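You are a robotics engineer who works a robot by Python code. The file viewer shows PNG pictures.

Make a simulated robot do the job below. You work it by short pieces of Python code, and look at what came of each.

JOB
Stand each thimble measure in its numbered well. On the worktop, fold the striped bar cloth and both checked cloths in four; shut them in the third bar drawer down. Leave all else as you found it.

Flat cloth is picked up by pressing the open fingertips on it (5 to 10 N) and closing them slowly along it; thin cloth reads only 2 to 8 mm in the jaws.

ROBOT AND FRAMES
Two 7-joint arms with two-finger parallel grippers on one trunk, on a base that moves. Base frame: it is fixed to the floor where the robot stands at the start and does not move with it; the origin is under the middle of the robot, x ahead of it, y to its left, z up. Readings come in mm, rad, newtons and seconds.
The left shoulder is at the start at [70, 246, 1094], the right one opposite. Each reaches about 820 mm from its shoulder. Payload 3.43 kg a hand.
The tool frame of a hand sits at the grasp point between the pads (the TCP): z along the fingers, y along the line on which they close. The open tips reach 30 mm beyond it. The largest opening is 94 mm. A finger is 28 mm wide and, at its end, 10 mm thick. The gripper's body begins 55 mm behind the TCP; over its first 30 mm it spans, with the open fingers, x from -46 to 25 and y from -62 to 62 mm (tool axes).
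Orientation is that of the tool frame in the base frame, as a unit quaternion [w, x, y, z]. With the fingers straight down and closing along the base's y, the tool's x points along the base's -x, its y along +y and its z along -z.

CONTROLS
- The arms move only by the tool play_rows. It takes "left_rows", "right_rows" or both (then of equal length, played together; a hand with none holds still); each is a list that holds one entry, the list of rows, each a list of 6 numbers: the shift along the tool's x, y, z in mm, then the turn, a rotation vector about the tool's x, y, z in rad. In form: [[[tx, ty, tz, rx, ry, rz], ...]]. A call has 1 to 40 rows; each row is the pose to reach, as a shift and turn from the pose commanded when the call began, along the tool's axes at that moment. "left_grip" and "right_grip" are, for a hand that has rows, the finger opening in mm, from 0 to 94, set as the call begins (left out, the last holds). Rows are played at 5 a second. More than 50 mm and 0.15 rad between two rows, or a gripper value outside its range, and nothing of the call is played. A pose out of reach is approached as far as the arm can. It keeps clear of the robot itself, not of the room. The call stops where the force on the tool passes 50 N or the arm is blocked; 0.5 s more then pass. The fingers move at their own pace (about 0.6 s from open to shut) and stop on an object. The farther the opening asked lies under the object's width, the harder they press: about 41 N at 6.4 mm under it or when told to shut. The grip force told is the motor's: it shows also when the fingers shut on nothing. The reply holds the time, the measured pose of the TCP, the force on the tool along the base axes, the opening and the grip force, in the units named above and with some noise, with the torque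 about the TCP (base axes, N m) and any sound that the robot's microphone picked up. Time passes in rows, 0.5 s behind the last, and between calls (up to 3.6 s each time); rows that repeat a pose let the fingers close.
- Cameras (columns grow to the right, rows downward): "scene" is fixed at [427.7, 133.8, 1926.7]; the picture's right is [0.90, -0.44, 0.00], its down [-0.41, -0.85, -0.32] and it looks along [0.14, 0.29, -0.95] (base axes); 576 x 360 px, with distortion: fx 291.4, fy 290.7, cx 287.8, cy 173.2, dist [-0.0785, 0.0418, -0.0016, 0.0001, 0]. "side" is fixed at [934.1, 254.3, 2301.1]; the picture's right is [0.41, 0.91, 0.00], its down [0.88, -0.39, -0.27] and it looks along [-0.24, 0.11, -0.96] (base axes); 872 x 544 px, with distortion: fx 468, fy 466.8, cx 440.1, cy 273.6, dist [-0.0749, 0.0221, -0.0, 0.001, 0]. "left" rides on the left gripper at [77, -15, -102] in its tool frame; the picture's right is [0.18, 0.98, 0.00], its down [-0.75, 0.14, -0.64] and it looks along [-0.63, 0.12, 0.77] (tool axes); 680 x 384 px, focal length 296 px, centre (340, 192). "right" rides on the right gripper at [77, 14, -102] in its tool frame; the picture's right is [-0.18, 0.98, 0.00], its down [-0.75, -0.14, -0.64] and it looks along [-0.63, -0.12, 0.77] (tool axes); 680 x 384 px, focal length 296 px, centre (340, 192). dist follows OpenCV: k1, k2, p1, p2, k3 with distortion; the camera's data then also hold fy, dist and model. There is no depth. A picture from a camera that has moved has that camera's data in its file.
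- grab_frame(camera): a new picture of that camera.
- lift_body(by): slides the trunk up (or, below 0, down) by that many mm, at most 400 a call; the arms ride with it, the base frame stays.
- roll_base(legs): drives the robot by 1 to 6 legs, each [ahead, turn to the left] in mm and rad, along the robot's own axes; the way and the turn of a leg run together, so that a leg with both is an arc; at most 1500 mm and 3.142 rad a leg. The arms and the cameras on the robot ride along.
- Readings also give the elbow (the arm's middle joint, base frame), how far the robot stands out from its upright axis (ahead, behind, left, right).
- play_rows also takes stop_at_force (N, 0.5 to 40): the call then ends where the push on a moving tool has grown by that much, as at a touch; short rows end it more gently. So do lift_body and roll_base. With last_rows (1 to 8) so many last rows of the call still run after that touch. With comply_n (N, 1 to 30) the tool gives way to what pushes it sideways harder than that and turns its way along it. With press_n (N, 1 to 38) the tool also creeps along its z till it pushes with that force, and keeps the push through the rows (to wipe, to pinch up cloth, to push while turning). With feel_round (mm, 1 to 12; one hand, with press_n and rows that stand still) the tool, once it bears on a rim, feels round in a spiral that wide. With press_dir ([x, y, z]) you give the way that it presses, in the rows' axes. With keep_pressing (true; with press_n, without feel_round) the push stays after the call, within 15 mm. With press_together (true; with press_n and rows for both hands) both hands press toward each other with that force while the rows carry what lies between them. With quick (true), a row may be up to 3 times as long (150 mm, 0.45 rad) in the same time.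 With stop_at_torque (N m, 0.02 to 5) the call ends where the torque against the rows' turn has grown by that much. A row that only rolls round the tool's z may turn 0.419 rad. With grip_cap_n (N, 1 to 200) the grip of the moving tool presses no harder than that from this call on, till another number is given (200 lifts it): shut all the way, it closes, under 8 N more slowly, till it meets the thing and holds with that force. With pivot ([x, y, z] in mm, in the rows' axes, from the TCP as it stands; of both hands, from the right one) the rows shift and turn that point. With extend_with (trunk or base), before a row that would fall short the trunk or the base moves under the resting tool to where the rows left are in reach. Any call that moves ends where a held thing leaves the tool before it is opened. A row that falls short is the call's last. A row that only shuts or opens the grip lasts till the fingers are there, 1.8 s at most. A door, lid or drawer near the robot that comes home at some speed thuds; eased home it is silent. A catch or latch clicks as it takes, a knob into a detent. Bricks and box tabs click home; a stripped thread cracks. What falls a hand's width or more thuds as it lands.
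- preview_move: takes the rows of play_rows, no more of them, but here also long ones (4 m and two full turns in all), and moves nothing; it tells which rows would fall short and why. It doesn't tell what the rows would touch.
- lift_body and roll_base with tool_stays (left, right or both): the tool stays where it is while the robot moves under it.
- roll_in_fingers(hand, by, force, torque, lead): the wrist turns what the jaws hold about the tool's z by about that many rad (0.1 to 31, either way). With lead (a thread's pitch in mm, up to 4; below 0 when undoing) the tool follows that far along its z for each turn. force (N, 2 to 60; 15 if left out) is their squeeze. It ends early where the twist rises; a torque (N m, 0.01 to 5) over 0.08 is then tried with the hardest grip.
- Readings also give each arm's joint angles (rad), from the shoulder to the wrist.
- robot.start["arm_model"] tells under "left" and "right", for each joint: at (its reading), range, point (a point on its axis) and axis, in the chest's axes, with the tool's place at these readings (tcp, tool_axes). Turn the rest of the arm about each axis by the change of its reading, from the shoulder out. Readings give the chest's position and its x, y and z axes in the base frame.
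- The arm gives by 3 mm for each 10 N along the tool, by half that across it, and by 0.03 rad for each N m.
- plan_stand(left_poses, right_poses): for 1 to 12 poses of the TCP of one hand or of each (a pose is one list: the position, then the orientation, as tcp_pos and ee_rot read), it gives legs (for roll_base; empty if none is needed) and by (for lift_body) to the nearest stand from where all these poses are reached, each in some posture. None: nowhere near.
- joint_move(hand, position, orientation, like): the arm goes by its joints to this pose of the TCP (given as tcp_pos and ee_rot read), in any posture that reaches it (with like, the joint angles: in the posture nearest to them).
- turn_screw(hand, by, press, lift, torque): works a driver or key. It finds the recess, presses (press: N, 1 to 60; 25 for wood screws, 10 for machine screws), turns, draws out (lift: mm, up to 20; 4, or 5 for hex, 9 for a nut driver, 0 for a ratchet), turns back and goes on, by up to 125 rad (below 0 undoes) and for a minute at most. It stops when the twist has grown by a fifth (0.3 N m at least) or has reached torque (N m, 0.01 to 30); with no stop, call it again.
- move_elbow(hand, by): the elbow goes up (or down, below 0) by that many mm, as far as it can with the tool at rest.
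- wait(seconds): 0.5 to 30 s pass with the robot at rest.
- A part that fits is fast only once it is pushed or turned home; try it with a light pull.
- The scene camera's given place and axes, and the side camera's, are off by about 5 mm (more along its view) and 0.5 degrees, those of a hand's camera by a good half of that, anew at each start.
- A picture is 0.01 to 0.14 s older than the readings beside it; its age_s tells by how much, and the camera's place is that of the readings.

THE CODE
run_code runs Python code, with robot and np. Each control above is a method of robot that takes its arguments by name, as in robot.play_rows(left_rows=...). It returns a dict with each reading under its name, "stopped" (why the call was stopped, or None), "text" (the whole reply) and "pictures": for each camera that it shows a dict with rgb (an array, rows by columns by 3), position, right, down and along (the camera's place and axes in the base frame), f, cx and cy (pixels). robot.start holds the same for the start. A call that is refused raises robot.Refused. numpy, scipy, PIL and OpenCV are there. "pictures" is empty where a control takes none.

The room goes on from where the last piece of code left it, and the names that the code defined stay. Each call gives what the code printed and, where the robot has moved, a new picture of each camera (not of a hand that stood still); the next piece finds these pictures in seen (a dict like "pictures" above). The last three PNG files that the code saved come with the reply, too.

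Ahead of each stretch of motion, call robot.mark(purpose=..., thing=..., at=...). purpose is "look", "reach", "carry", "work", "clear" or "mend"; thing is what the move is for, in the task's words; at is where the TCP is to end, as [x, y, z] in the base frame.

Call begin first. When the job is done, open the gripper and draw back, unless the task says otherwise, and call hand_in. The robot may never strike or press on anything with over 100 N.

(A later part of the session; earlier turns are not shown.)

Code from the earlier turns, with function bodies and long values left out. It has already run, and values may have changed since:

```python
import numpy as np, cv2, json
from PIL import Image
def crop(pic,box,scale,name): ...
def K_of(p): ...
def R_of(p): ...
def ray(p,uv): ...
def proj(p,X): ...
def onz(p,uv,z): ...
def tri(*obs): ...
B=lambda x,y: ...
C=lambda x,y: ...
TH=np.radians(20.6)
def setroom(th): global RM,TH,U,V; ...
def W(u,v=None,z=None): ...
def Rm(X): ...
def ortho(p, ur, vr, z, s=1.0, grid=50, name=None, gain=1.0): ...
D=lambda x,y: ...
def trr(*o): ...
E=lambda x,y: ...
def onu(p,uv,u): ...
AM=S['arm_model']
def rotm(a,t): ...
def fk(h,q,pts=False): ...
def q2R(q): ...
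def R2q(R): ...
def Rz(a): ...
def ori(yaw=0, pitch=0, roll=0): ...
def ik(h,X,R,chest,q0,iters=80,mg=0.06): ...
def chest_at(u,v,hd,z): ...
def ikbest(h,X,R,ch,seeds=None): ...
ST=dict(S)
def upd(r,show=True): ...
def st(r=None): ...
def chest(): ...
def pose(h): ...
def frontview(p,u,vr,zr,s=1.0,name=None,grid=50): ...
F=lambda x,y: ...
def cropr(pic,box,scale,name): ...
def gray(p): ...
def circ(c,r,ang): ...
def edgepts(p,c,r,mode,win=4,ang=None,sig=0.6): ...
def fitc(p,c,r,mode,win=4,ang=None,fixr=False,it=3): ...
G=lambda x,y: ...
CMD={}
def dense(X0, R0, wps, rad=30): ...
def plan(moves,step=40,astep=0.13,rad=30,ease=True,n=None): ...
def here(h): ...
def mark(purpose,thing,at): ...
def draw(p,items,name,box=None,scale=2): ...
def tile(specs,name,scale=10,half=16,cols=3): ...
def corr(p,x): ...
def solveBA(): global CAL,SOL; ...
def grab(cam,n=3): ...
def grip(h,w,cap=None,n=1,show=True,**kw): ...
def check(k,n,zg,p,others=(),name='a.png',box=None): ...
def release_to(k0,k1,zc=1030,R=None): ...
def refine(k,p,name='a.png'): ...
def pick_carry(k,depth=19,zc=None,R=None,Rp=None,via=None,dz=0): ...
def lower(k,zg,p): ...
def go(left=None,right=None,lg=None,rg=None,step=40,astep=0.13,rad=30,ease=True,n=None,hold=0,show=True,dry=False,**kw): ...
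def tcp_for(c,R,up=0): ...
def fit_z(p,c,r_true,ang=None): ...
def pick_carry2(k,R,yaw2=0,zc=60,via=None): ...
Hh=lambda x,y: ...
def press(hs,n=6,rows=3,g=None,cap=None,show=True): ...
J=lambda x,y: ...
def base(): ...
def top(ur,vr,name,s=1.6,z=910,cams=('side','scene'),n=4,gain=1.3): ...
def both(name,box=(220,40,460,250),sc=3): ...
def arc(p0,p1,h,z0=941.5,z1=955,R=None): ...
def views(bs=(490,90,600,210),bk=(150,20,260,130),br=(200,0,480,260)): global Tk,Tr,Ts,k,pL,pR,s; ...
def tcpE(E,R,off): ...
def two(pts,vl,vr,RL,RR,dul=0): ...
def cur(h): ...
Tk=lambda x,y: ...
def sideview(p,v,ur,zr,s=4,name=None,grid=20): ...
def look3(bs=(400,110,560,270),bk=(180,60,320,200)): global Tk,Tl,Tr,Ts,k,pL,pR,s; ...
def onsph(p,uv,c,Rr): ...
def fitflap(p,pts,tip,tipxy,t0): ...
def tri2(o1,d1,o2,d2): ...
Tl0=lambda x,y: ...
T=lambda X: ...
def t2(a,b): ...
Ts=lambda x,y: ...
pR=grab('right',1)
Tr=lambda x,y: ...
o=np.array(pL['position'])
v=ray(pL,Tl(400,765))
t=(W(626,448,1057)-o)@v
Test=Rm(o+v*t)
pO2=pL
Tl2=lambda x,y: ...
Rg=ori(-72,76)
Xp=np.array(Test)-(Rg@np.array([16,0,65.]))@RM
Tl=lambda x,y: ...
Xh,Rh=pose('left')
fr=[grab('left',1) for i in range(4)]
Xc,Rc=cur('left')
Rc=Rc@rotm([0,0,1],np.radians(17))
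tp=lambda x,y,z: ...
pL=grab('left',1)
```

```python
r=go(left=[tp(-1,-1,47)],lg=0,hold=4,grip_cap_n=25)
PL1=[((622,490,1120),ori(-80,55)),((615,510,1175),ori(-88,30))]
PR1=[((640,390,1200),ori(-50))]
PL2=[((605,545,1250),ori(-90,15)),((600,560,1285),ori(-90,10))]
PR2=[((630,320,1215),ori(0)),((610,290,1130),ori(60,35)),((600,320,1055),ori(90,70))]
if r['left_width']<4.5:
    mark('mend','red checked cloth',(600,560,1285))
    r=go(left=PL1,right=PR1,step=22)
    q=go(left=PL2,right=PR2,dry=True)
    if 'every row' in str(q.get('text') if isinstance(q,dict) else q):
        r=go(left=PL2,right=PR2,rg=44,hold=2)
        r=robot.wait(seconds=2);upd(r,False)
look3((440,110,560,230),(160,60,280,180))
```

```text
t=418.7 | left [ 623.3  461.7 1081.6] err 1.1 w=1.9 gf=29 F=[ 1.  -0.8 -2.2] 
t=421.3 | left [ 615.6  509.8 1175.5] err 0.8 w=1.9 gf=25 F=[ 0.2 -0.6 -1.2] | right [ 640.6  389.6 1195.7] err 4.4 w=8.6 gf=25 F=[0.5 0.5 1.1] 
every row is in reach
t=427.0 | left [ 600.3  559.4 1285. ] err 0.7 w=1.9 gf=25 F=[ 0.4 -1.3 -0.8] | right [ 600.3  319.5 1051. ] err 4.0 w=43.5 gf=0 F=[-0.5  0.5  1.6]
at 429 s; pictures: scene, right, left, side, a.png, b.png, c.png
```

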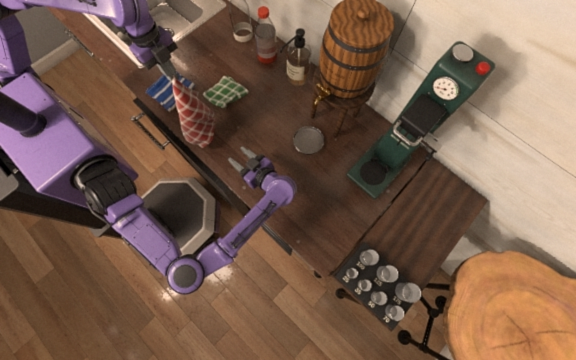

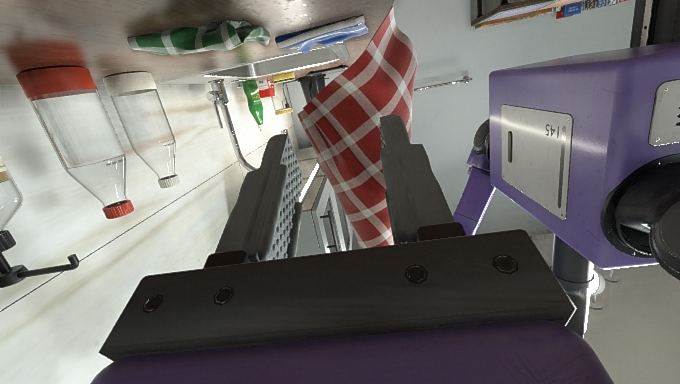

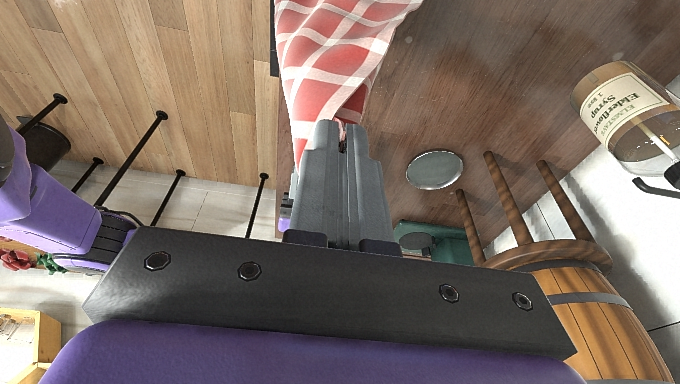

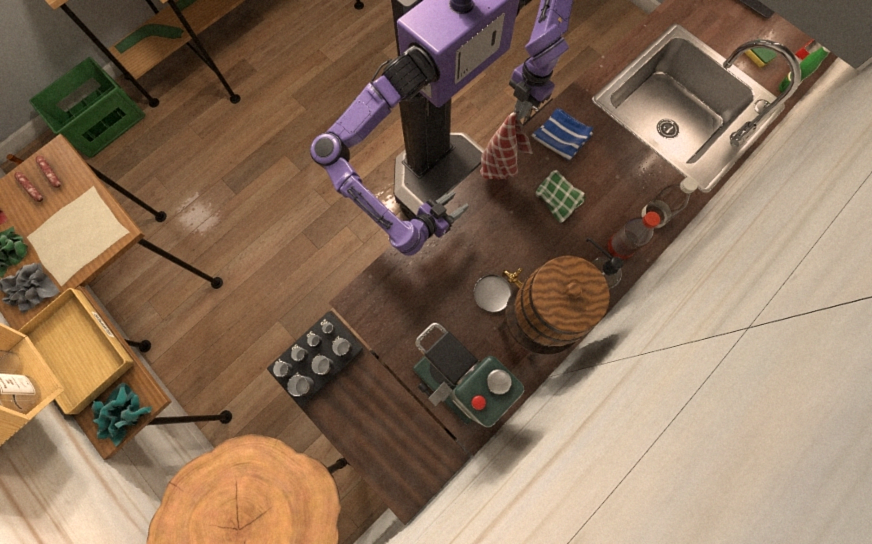

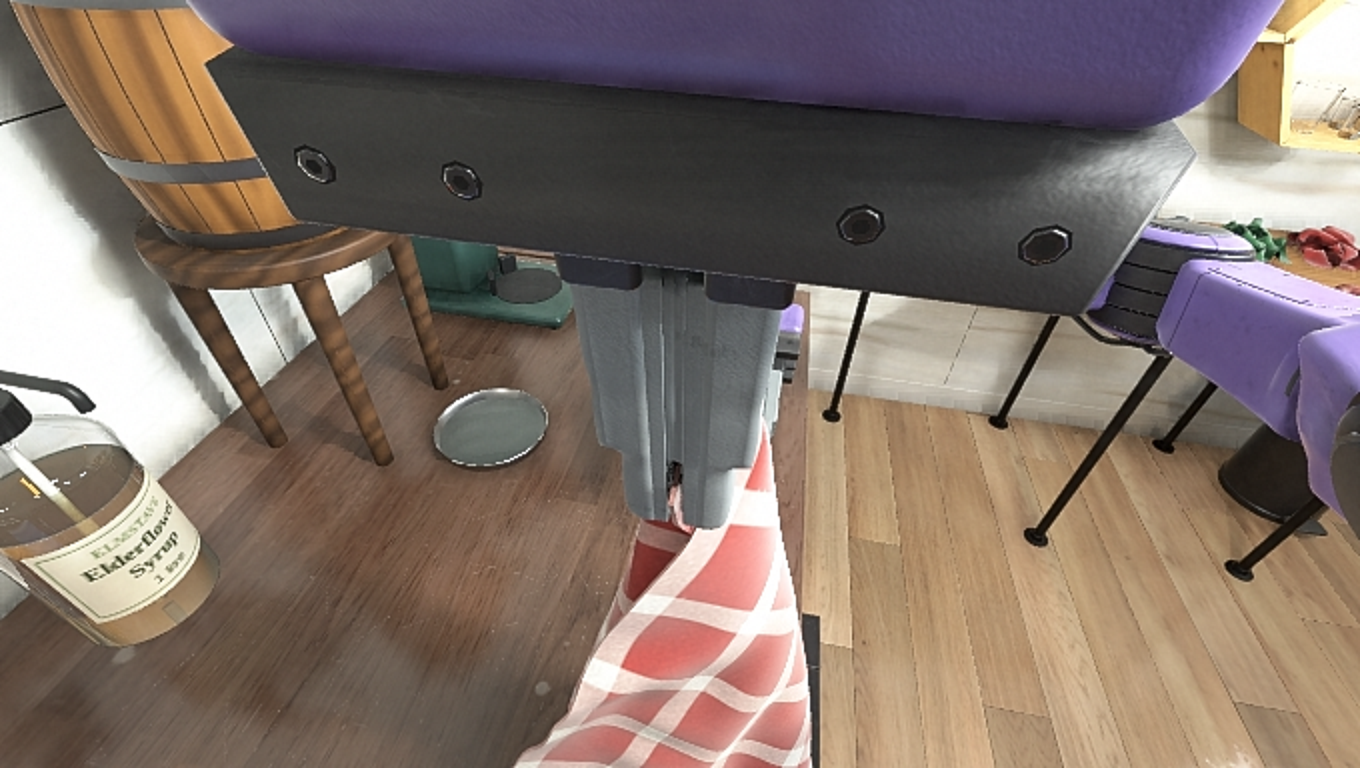

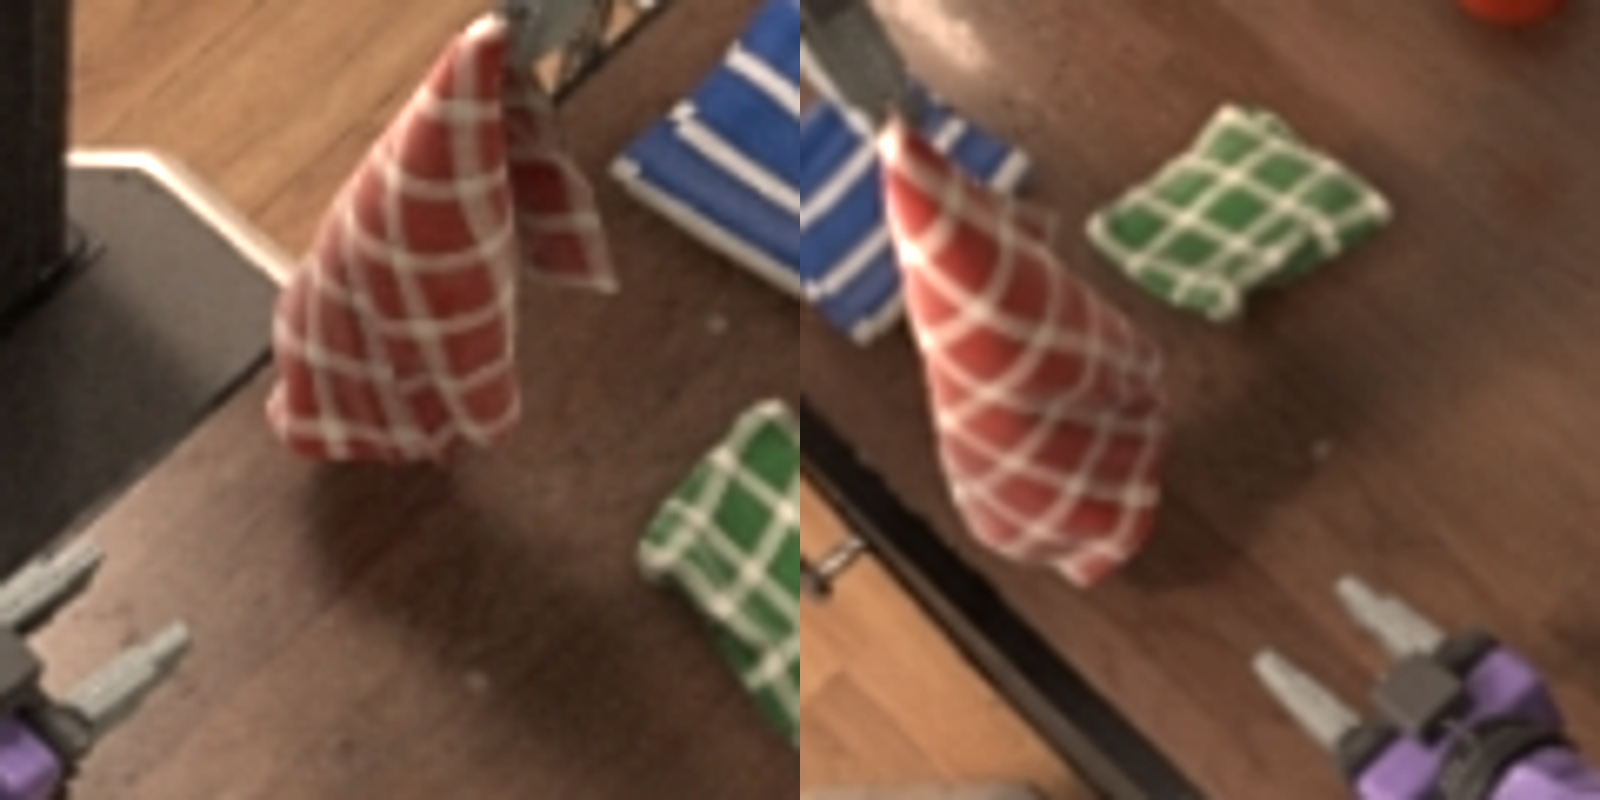

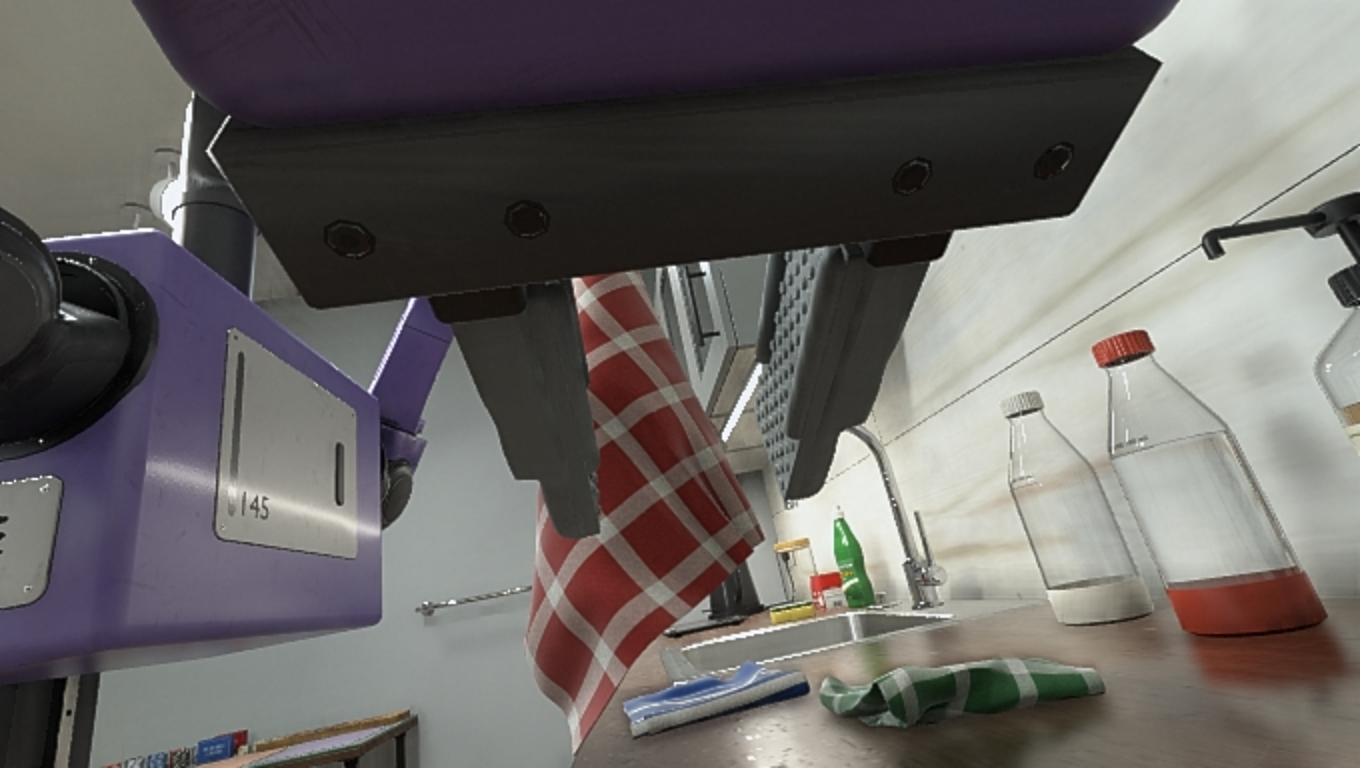

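```python
print([l for l in ST['text'].split('\n') if 'allow' in l]);st()
print(np.round(AM['left']['range'],2))
pR=grab('right',1);s=grab('side',1);k=grab('scene',1);pL=grab('left',1)
bs=(470,105,545,190);bk=(160,70,235,155)
a=np.array(Image.fromarray(s['rgb']).crop(bs).resize((750,850),Image.BICUBIC));b=np.array(Image.fromarray(k['rgb']).crop(bk).resize((750,850),Image.BICUBIC))
Image.fromarray(np.clip(np.hstack([a,b])*1.3,0,255).astype(np.uint8)).save('b.png')
Ts=lambda x,y:(bs[0]+x/10-.5,bs[1]+y/10-.5);Tk=lambda x,y:(bk[0]+(x-750)/10-.5,bk[1]+y/10-.5)
for y in (60,120,170):
    print(y);go(left=[((610,540,1280),ori(0,0)),((620,520,1275),ori(y))],dry=True)
```

```text
[]
t=429.1 stop=None
 left room [ 600.2  558.9 1284.8] w=1.9 gf=25 F=[ 0.3 -1.4 -0.8] q=[ 2.66 -0.13  1.05  1.22  0.26 -1.7  -0.04]
 right room [ 600.3  319.5 1051. ] w=43.5 gf=0 F=[-0.6  0.3  1.9] q=[ 2.65  1.85  0.45  1.72 -0.01 -1.87 -0.98]
[[-1.15  2.97]
 [-0.4   2.57]
 [-2.57  2.57]
 [ 0.03  2.51]
 [-2.86  2.86]
 [-2.86  2.86]
 [-3.    3.  ]]
60
left hand would fall short: row 20, 21, 22 (row 20: the arm would meet the robot's body; short by 3.0 mm and 0.122 rad; the last pose is in reach with the trunk moved by 50.0 mm; with extend_with the robot looks for a place from which the rows are in reach)
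120
left hand would fall short: row 21, 22, 23, 24, 25, 26, 27, 28, 29, 30 (row 21: the arm would meet the robot's body; short by 1.0 mm and 0.07 rad; the last pose is in reach with the trunk moved by 50.0 mm; with extend_with the robot looks for a place from which the rows are in reach)
170
left hand would fall short: row 21, 22, 23, 24, 25, 30, 31, 32, 33, 34, 35, 36 (row 21: the arm would meet the robot's body; short by 1.0 mm and 0.105 rad; the last pose is in reach with the trunk moved by 50.0 mm; with extend_with the robot looks for a place from which the rows are in reach)
at 429 s; pictures: scene, side, b.png
```

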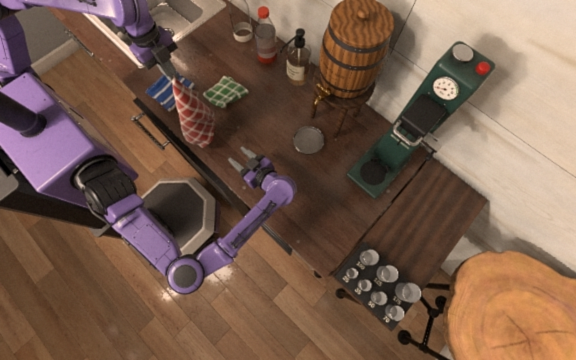

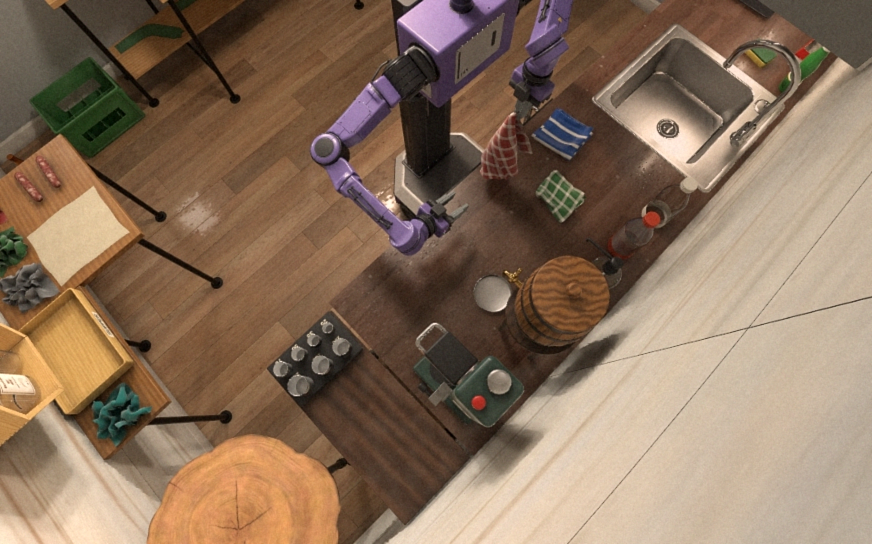

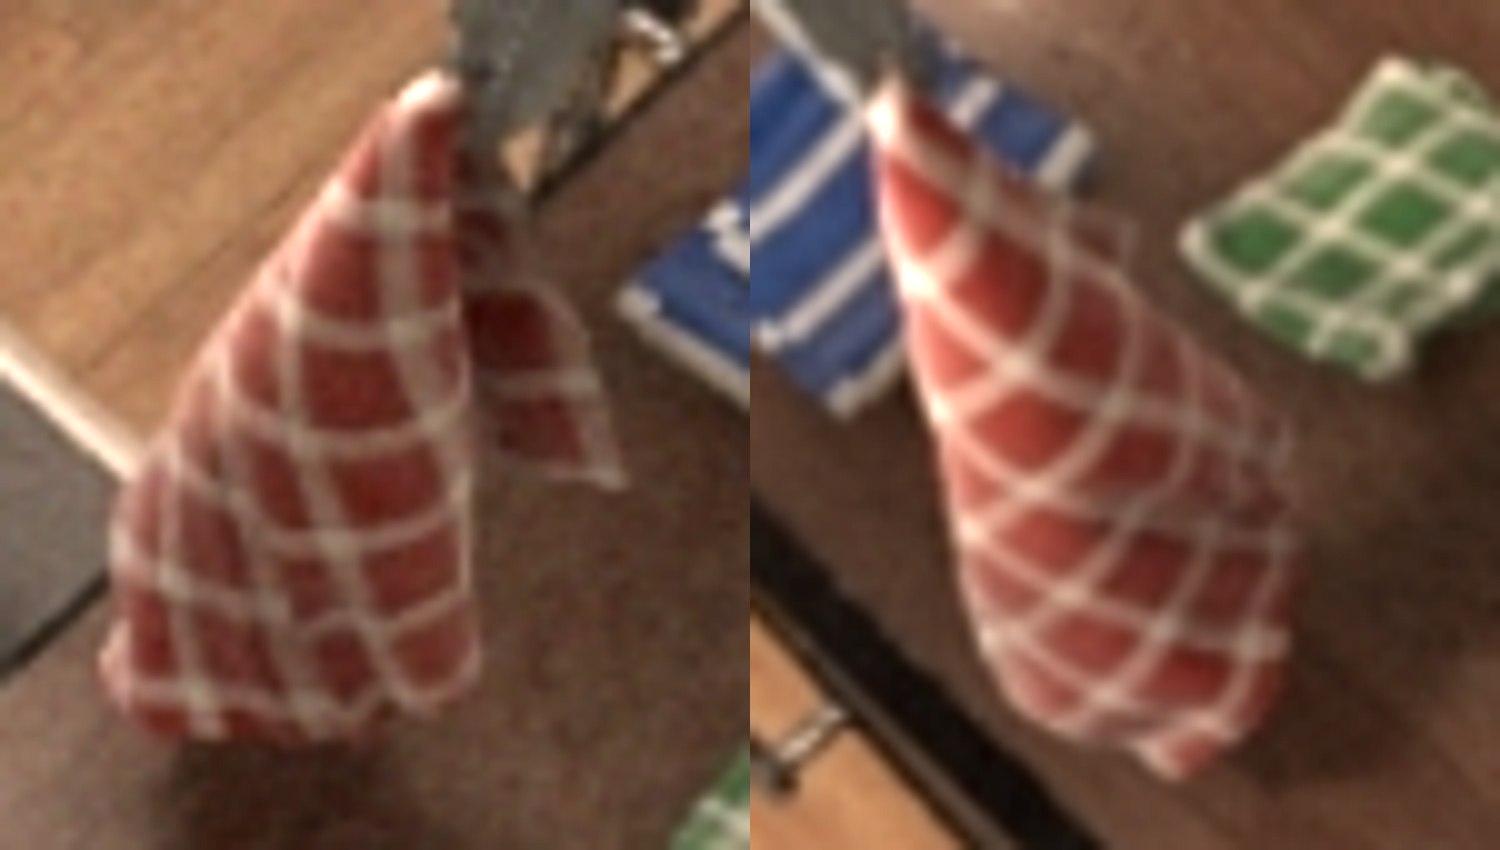

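```python
print('D',trr((s,Ts(622,488)),(k,Tk(1135,215))))
print('D45',trr((s,Ts(590,378)),(k,Tk(1070,200))))
print('lobe',trr((s,Ts(478,660)),(k,Tk(1295,450))),'tip',trr((s,Ts(105,655)),(k,Tk(1000,665))))
def Rt(yaw,tilt,az=-90):
    # vertical tool at this yaw, then fingers leaned by tilt toward room azimuth az
    a=np.radians(az)+TH;ax=np.array([np.sin(a),-np.cos(a),0]);return rotm(ax,np.radians(tilt))@ori(yaw)
print((Rt(-90,10)-ori(-90,10)).round(2).tolist())
for pos,tilt in (((640,540,1275),25),((640,520,1270),35),((620,480,1270),35)):
  for Y in (90,130):
    print(pos,tilt,Y,end=' ');go(left=[(pos,Rt(-10,tilt)),(pos,Rt(Y,tilt))],dry=True)
```

```text
D (array([ 658.7,  581.5, 1100.1]), [1.2, 1.2])
D45 (array([ 638.8,  578.5, 1135.1]), [1.4, 1.4])
lobe (array([ 652.4,  535.8, 1023.1]), [11.3, 11.3]) tip (array([541.1, 517.1, 990.3]), [34.2, 34.2])
[[0.0, 0.0, 0.0], [0.0, 0.0, 0.0], [0.0, 0.0, 0.0]]
(640, 540, 1275) 25 90 every row is in reach
(640, 540, 1275) 25 130 every row is in reach
(640, 520, 1270) 35 90 every row is in reach
(640, 520, 1270) 35 130 every row is in reach
(620, 480, 1270) 35 90 left hand would fall short: row 26 (row 26: the arm would meet the robot's body; short by 0.0 mm and 4.259 rad; another posture of the arm reaches the last pose; with extend_with the robot looks for a place from which the rows are in reach)
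(620, 480, 1270) 35 130 left hand would fall short: row 26, 30, 31 (row 26: the arm would meet the robot's body; short by 0.0 mm and 4.136 rad; another posture of the arm reaches the last pose; with extend_with the robot looks for a place from which the rows are in reach)
at 429 s; pictures: scene, side
```

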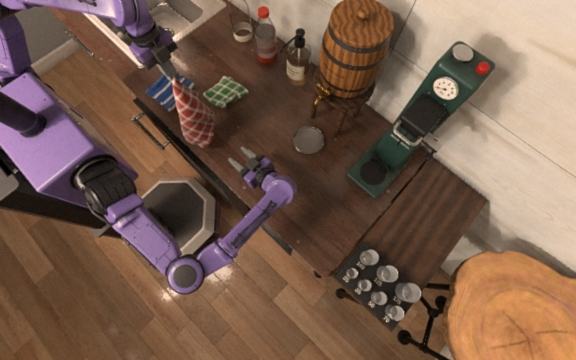

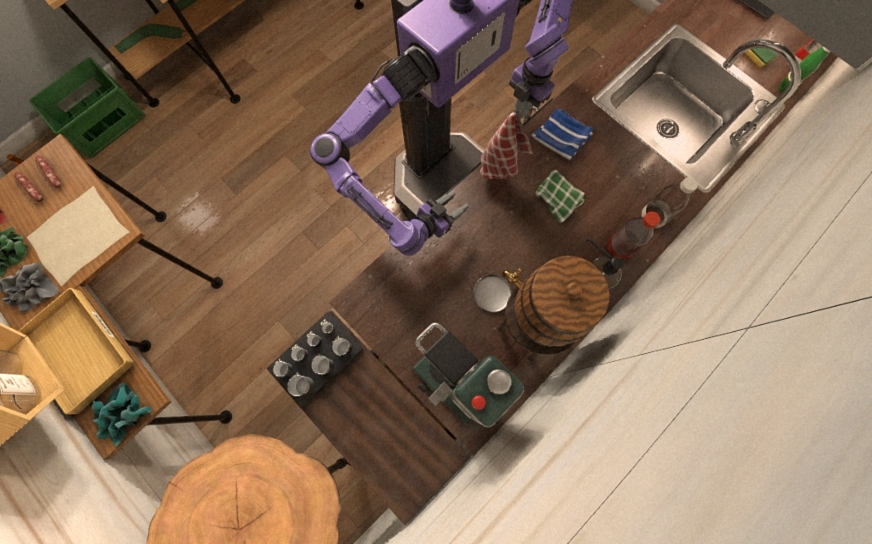

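```python
mark('mend','red checked cloth',(640,535,1280))
P=[((630,545,1285),Rt(-10,25)),((640,535,1280),Rt(115,30))]
q=go(left=P,dry=True)
if 'every row' in str(q.get('text') if isinstance(q,dict) else q):
    r=go(left=P,astep=0.105,hold=2)
    r=robot.wait(seconds=2);upd(r,False)
    look3((450,120,550,220),(170,70,270,170))
    st()
```

```text
every row is in reach
t=436.9 | left [ 640.1  533.4 1280. ] err 1.6 w=1.9 gf=25 F=[ 0.  -0.4 -0.9] 
t=438.9 stop=None
 left room [ 640.   533.5 1280. ] w=1.9 gf=25 F=[ 0.3 -0.4 -1. ] q=[ 2.78 -0.22  0.71  1.27  0.72 -1.32  3.  ]
 right room [ 600.3  319.5 1051. ] w=43.5 gf=0 F=[-0.3  0.1  1.5] q=[ 2.65  1.85  0.45  1.72 -0.01 -1.87 -0.98]
at 439 s; pictures: scene, left, side, a.png, b.png, c.png
```

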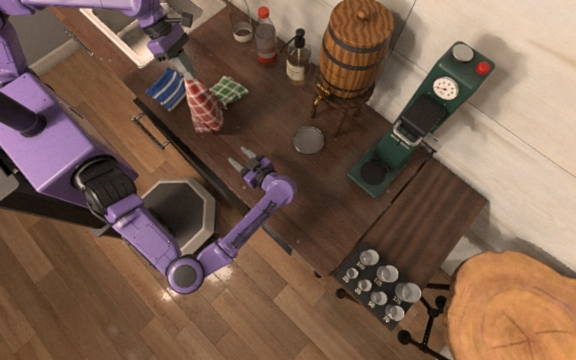

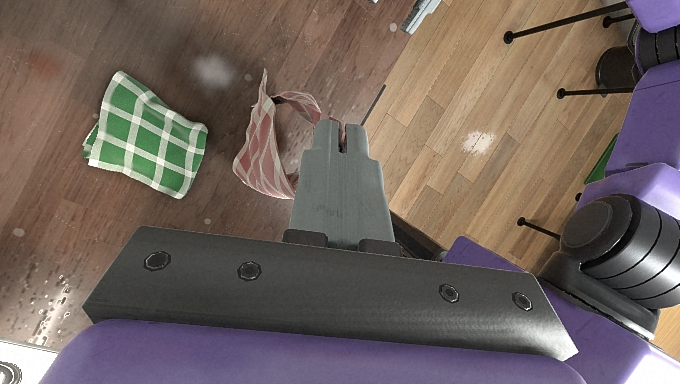

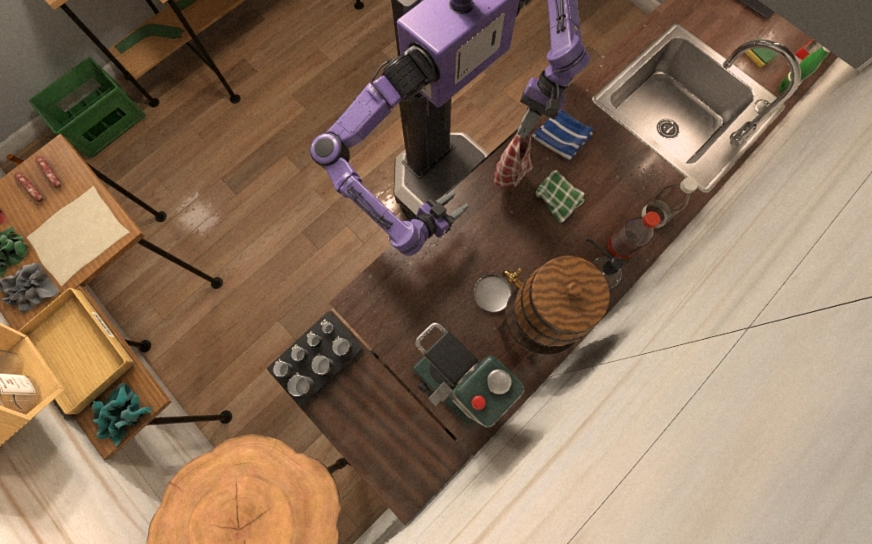

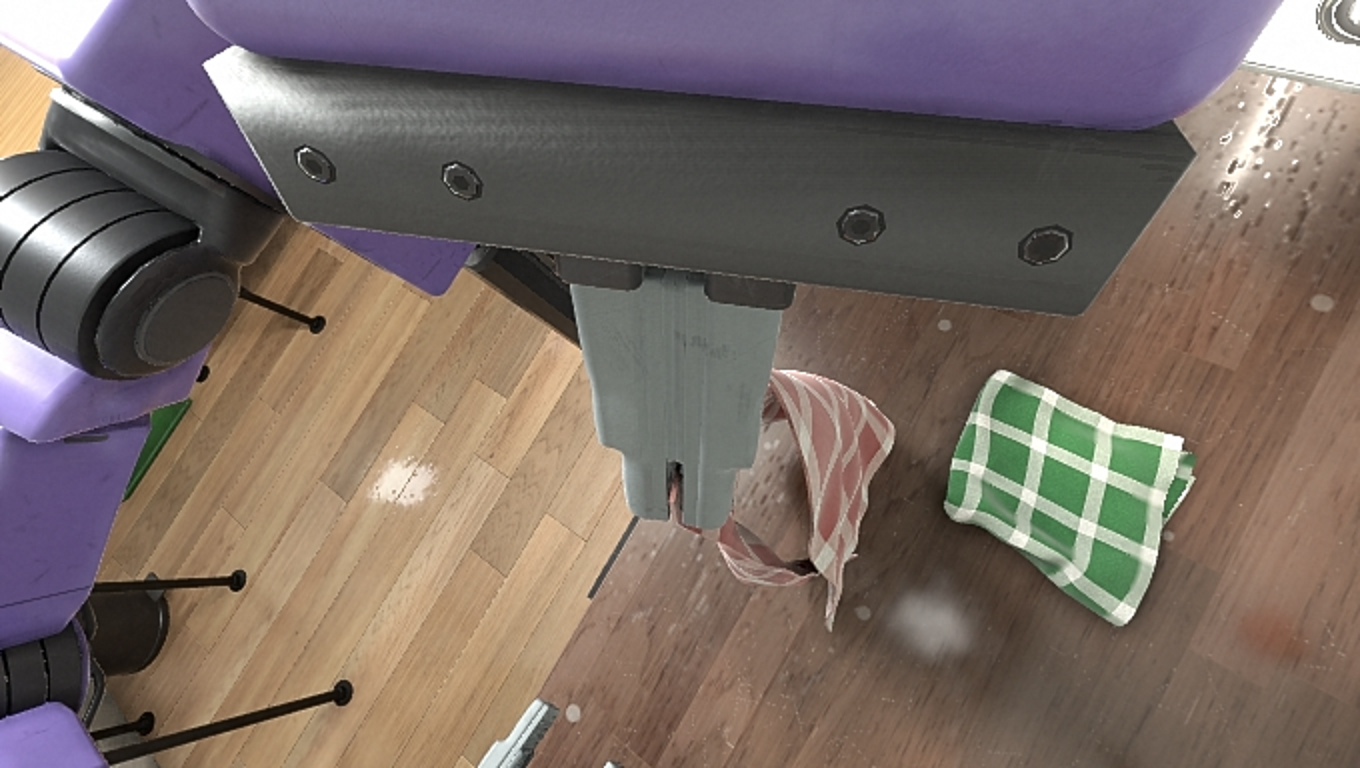

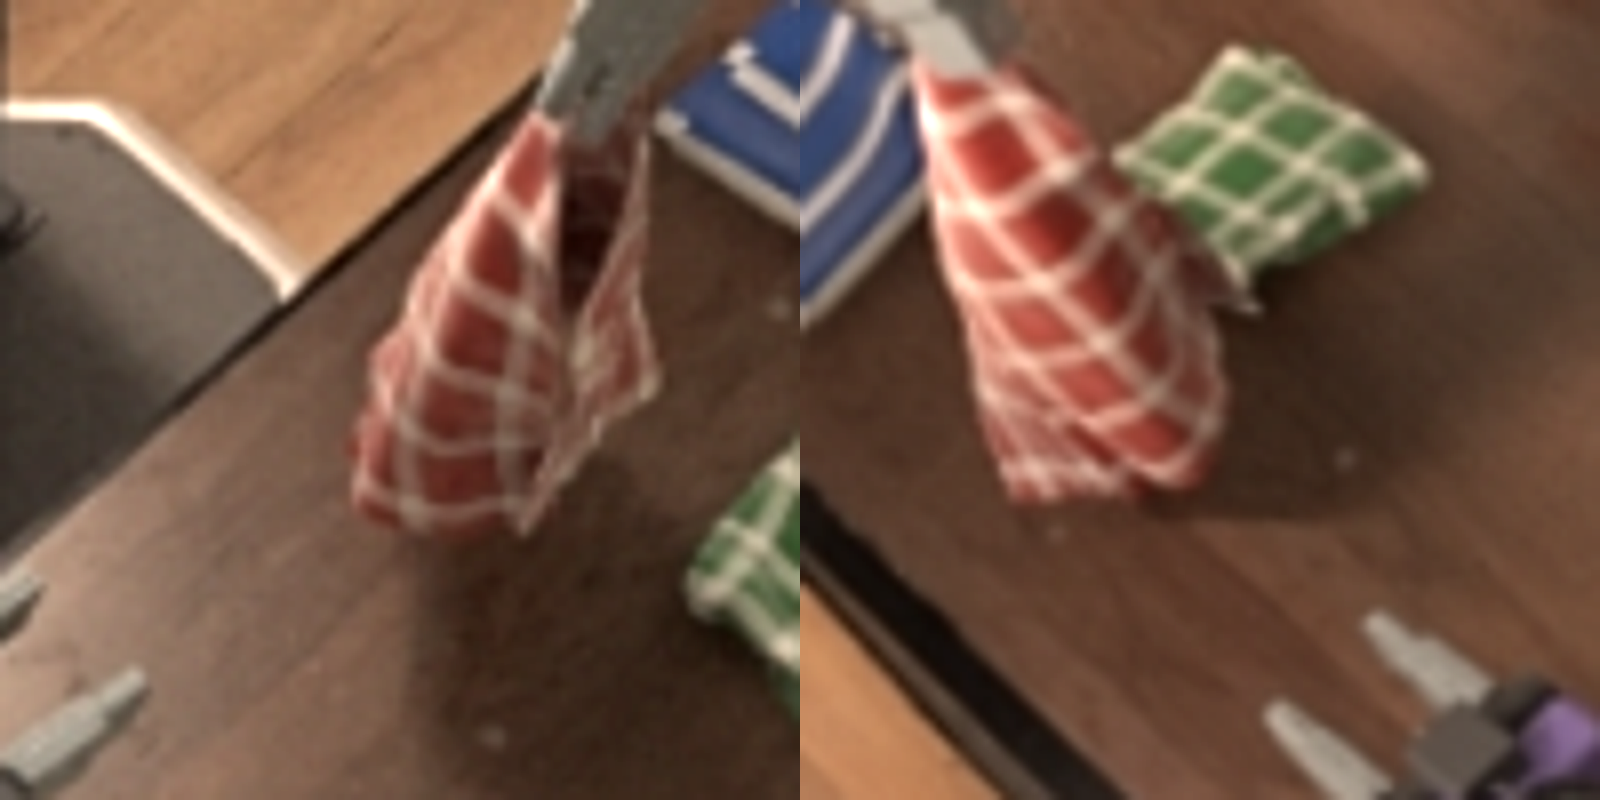

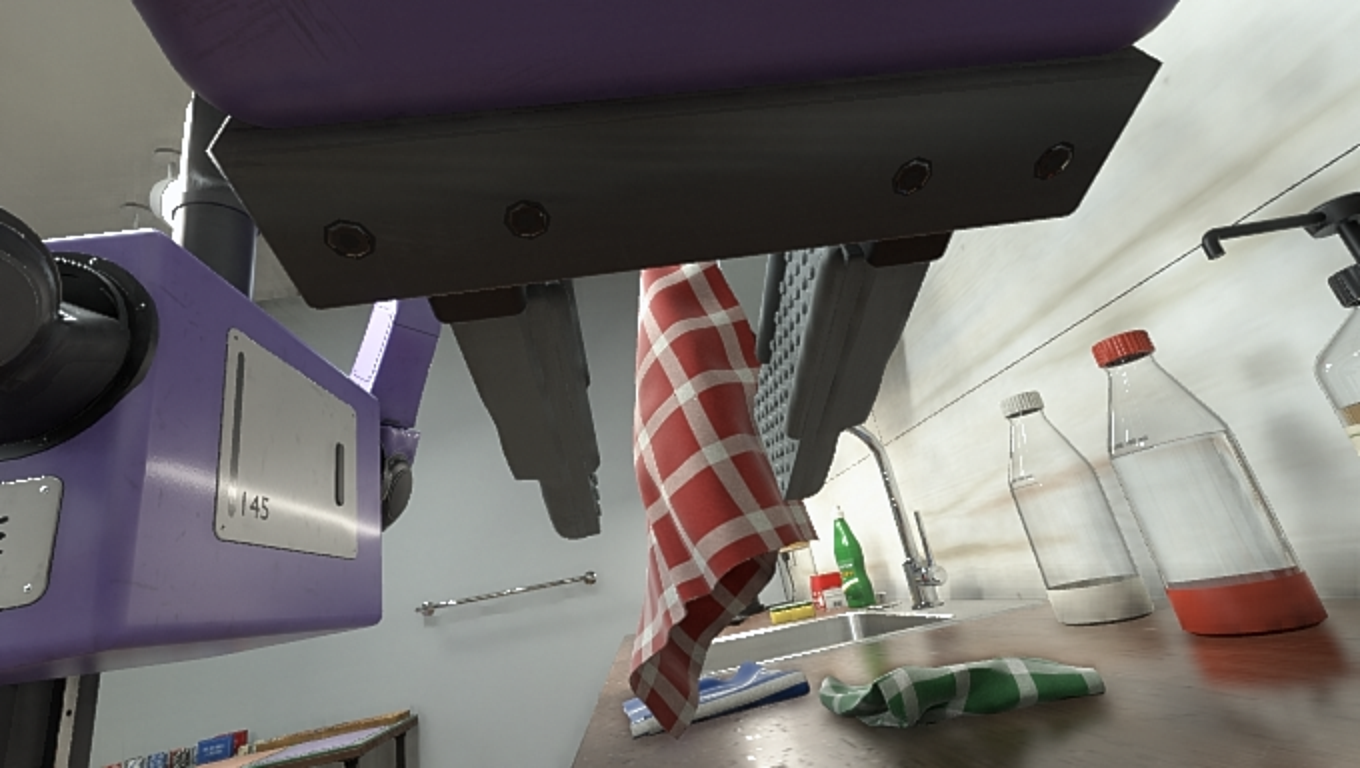

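```python
pR=grab('right',1);pL=grab('left',1);s=grab('side',1);k=grab('scene',1)
bl=(220,55,340,210);cropr(pL,bl,7,'a.png');Tl=lambda x,y:(bl[2]-x/7-.5,bl[3]-y/7-.5)
bs=(485,125,545,195);bk=(178,72,238,142)
a=np.array(Image.fromarray(s['rgb']).crop(bs).resize((780,910),Image.BICUBIC));b=np.array(Image.fromarray(k['rgb']).crop(bk).resize((780,910),Image.BICUBIC))
Image.fromarray(np.clip(np.hstack([a,b])*1.4,0,255).astype(np.uint8)).save('b.png')
Ts=lambda x,y:(bs[0]+x/13-.5,bs[1]+y/13-.5);Tk=lambda x,y:(bk[0]+(x-780)/13-.5,bk[1]+y/13-.5)
br=(250,60,380,260);cropr(pR,br,5,'c.png');Tr=lambda x,y:(br[2]-x/5-.5,br[3]-y/5-.5)
```

```text
at 439 s; pictures: a.png, b.png, c.png
```

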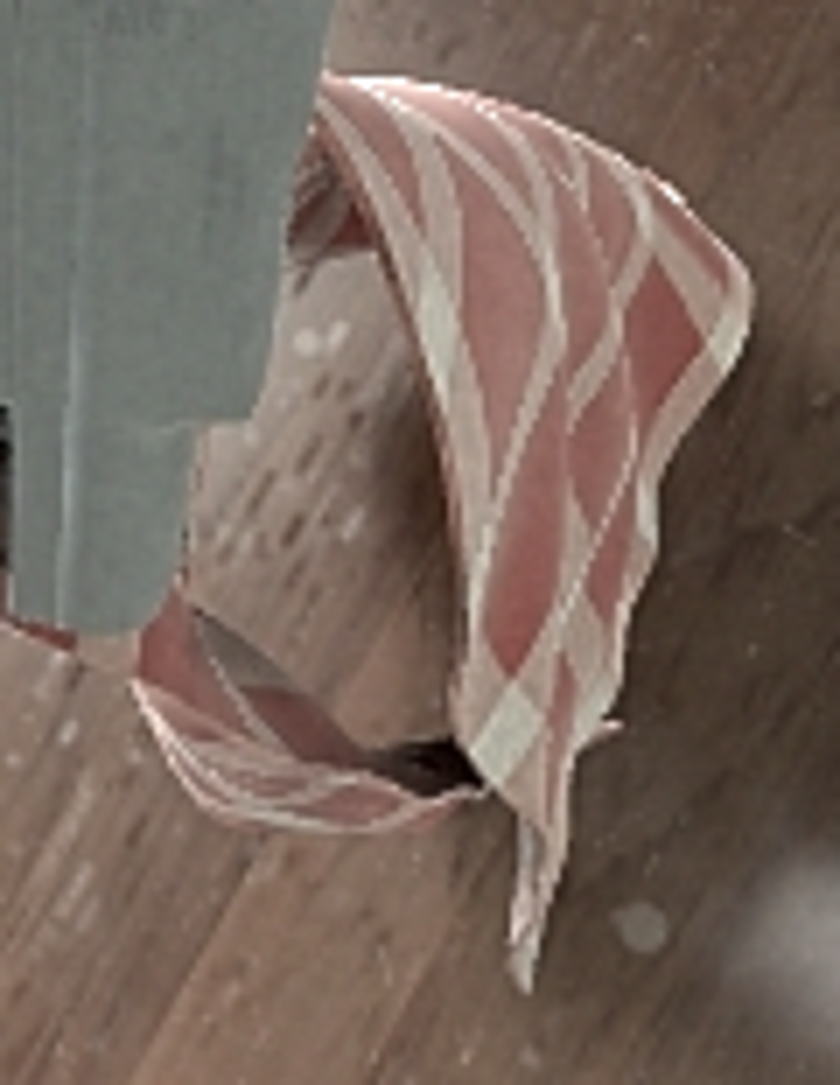

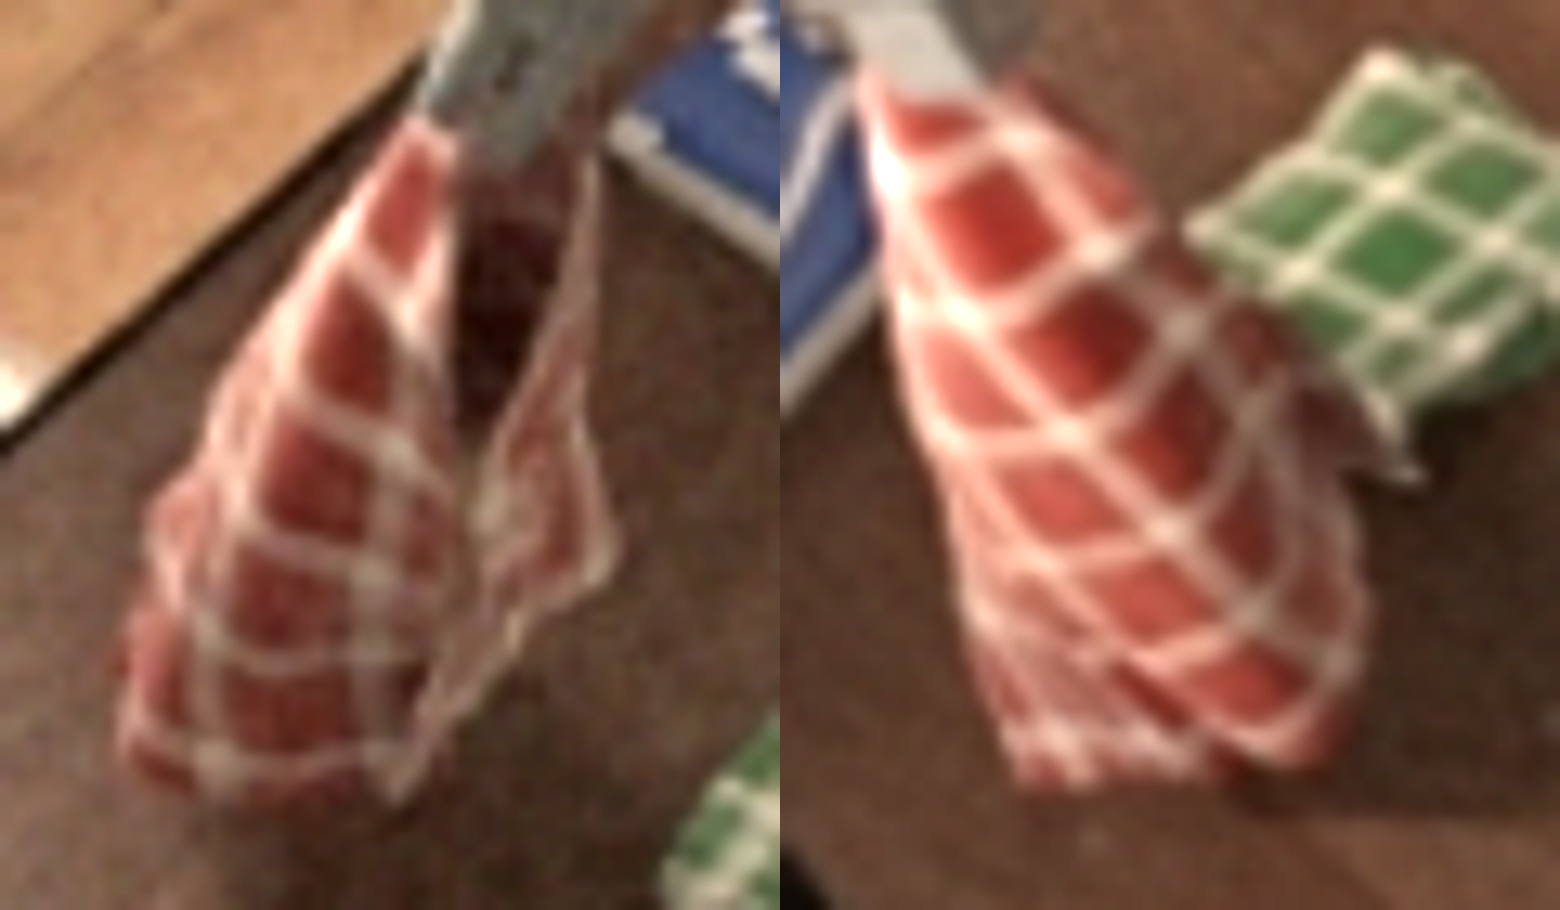

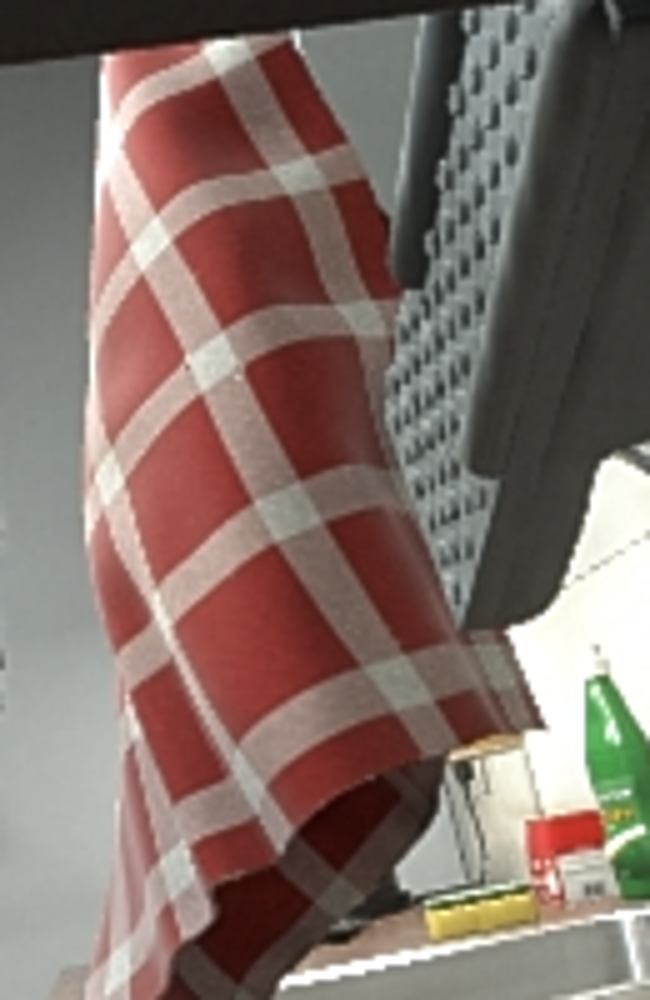

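```python
print('D',trr((pL,Tl(525,990)),(s,Ts(392,800)),(k,Tk(1420,478))))
print('D45 edge',trr((pL,Tl(500,745)),(s,Ts(497,510))), trr((pL,Tl(530,860)),(s,Ts(440,690)),(k,Tk(1375,405))))
print('bottom bulge',trr((pL,Tl(740,330)),(s,Ts(608,560))))
print('A',trr((pL,Tl(620,725)),(pR,Tr(545,728))))
print('Alobe',trr((pR,Tr(400,680)),(k,Tk(1335,660))),trr((pR,Tr(292,512)),(k,Tk(1250,620))),trr((pR,Tr(292,512)),(s,Ts(375,650))))
```

```text
D (array([ 688.7,  481.4, 1070.2]), [0.5, 1.0, 0.6])
D45 edge (array([ 673.8,  513.4, 1143.9]), [1.2, 1.2]) (array([ 684.5,  496.9, 1091.6]), [4.1, 2.5, 6.2])
bottom bulge (array([ 669.4,  589.2, 1016.5]), [1.1, 1.1])
A (array([ 682.4,  519.3, 1024.9]), [0.2, 0.2])
Alobe (array([ 644.9,  476.2, 1036.3]), [0.0, 0.0]) (array([ 631. ,  480.6, 1071.6]), [1.2, 1.2]) (array([ 649.3,  507.8, 1074.2]), [12.7, 12.7])
at 439 s; pictures: none, as the robot has not moved
```

```python
Dp=np.array([688.7,481.4,1070.2]);e=np.array([-0.18,0.39,0.9]);e/=np.linalg.norm(e);b=np.array([-0.17,0.89,-0.42]);zz=b-(b@e)*e;zz/=np.linalg.norm(zz)
Rg=RM@np.c_[-e,np.cross(zz,-e),zz]
print(np.round(Rg.T@ori(100,67),2))
CMD['right']=(pose('right')[0],ori(90,70))
Xp=Dp-(Rg@np.array([17,0,62.]))@RM
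mark('reach','red checked cloth',Xp)
P=[(Xp,Rg)]
q=go(right=P,dry=True)
if 'every row' in str(q.get('text') if isinstance(q,dict) else q):
    r=go(right=P,rg=26,step=28)
    pR=grab('right',1);pL=grab('left',1);s=grab('side',1)
    cropr(pR,(220,0,460,250),5,'c.png');Tr=lambda x,y:(460-x/5-.5,250-y/5-.5)
    cropr(pL,bl,7,'a.png')
```

```text
[[ 0.99 -0.11 -0.03]
 [ 0.11  0.99 -0.02]
 [ 0.03  0.01  1.  ]]
every row is in reach
t=440.9 | right [ 696.6  432.5 1111. ] err 0.8 w=25.6 gf=0 F=[-1.3 -0.   1.4]
at 441 s; pictures: scene, right, side, c.png, a.png
```

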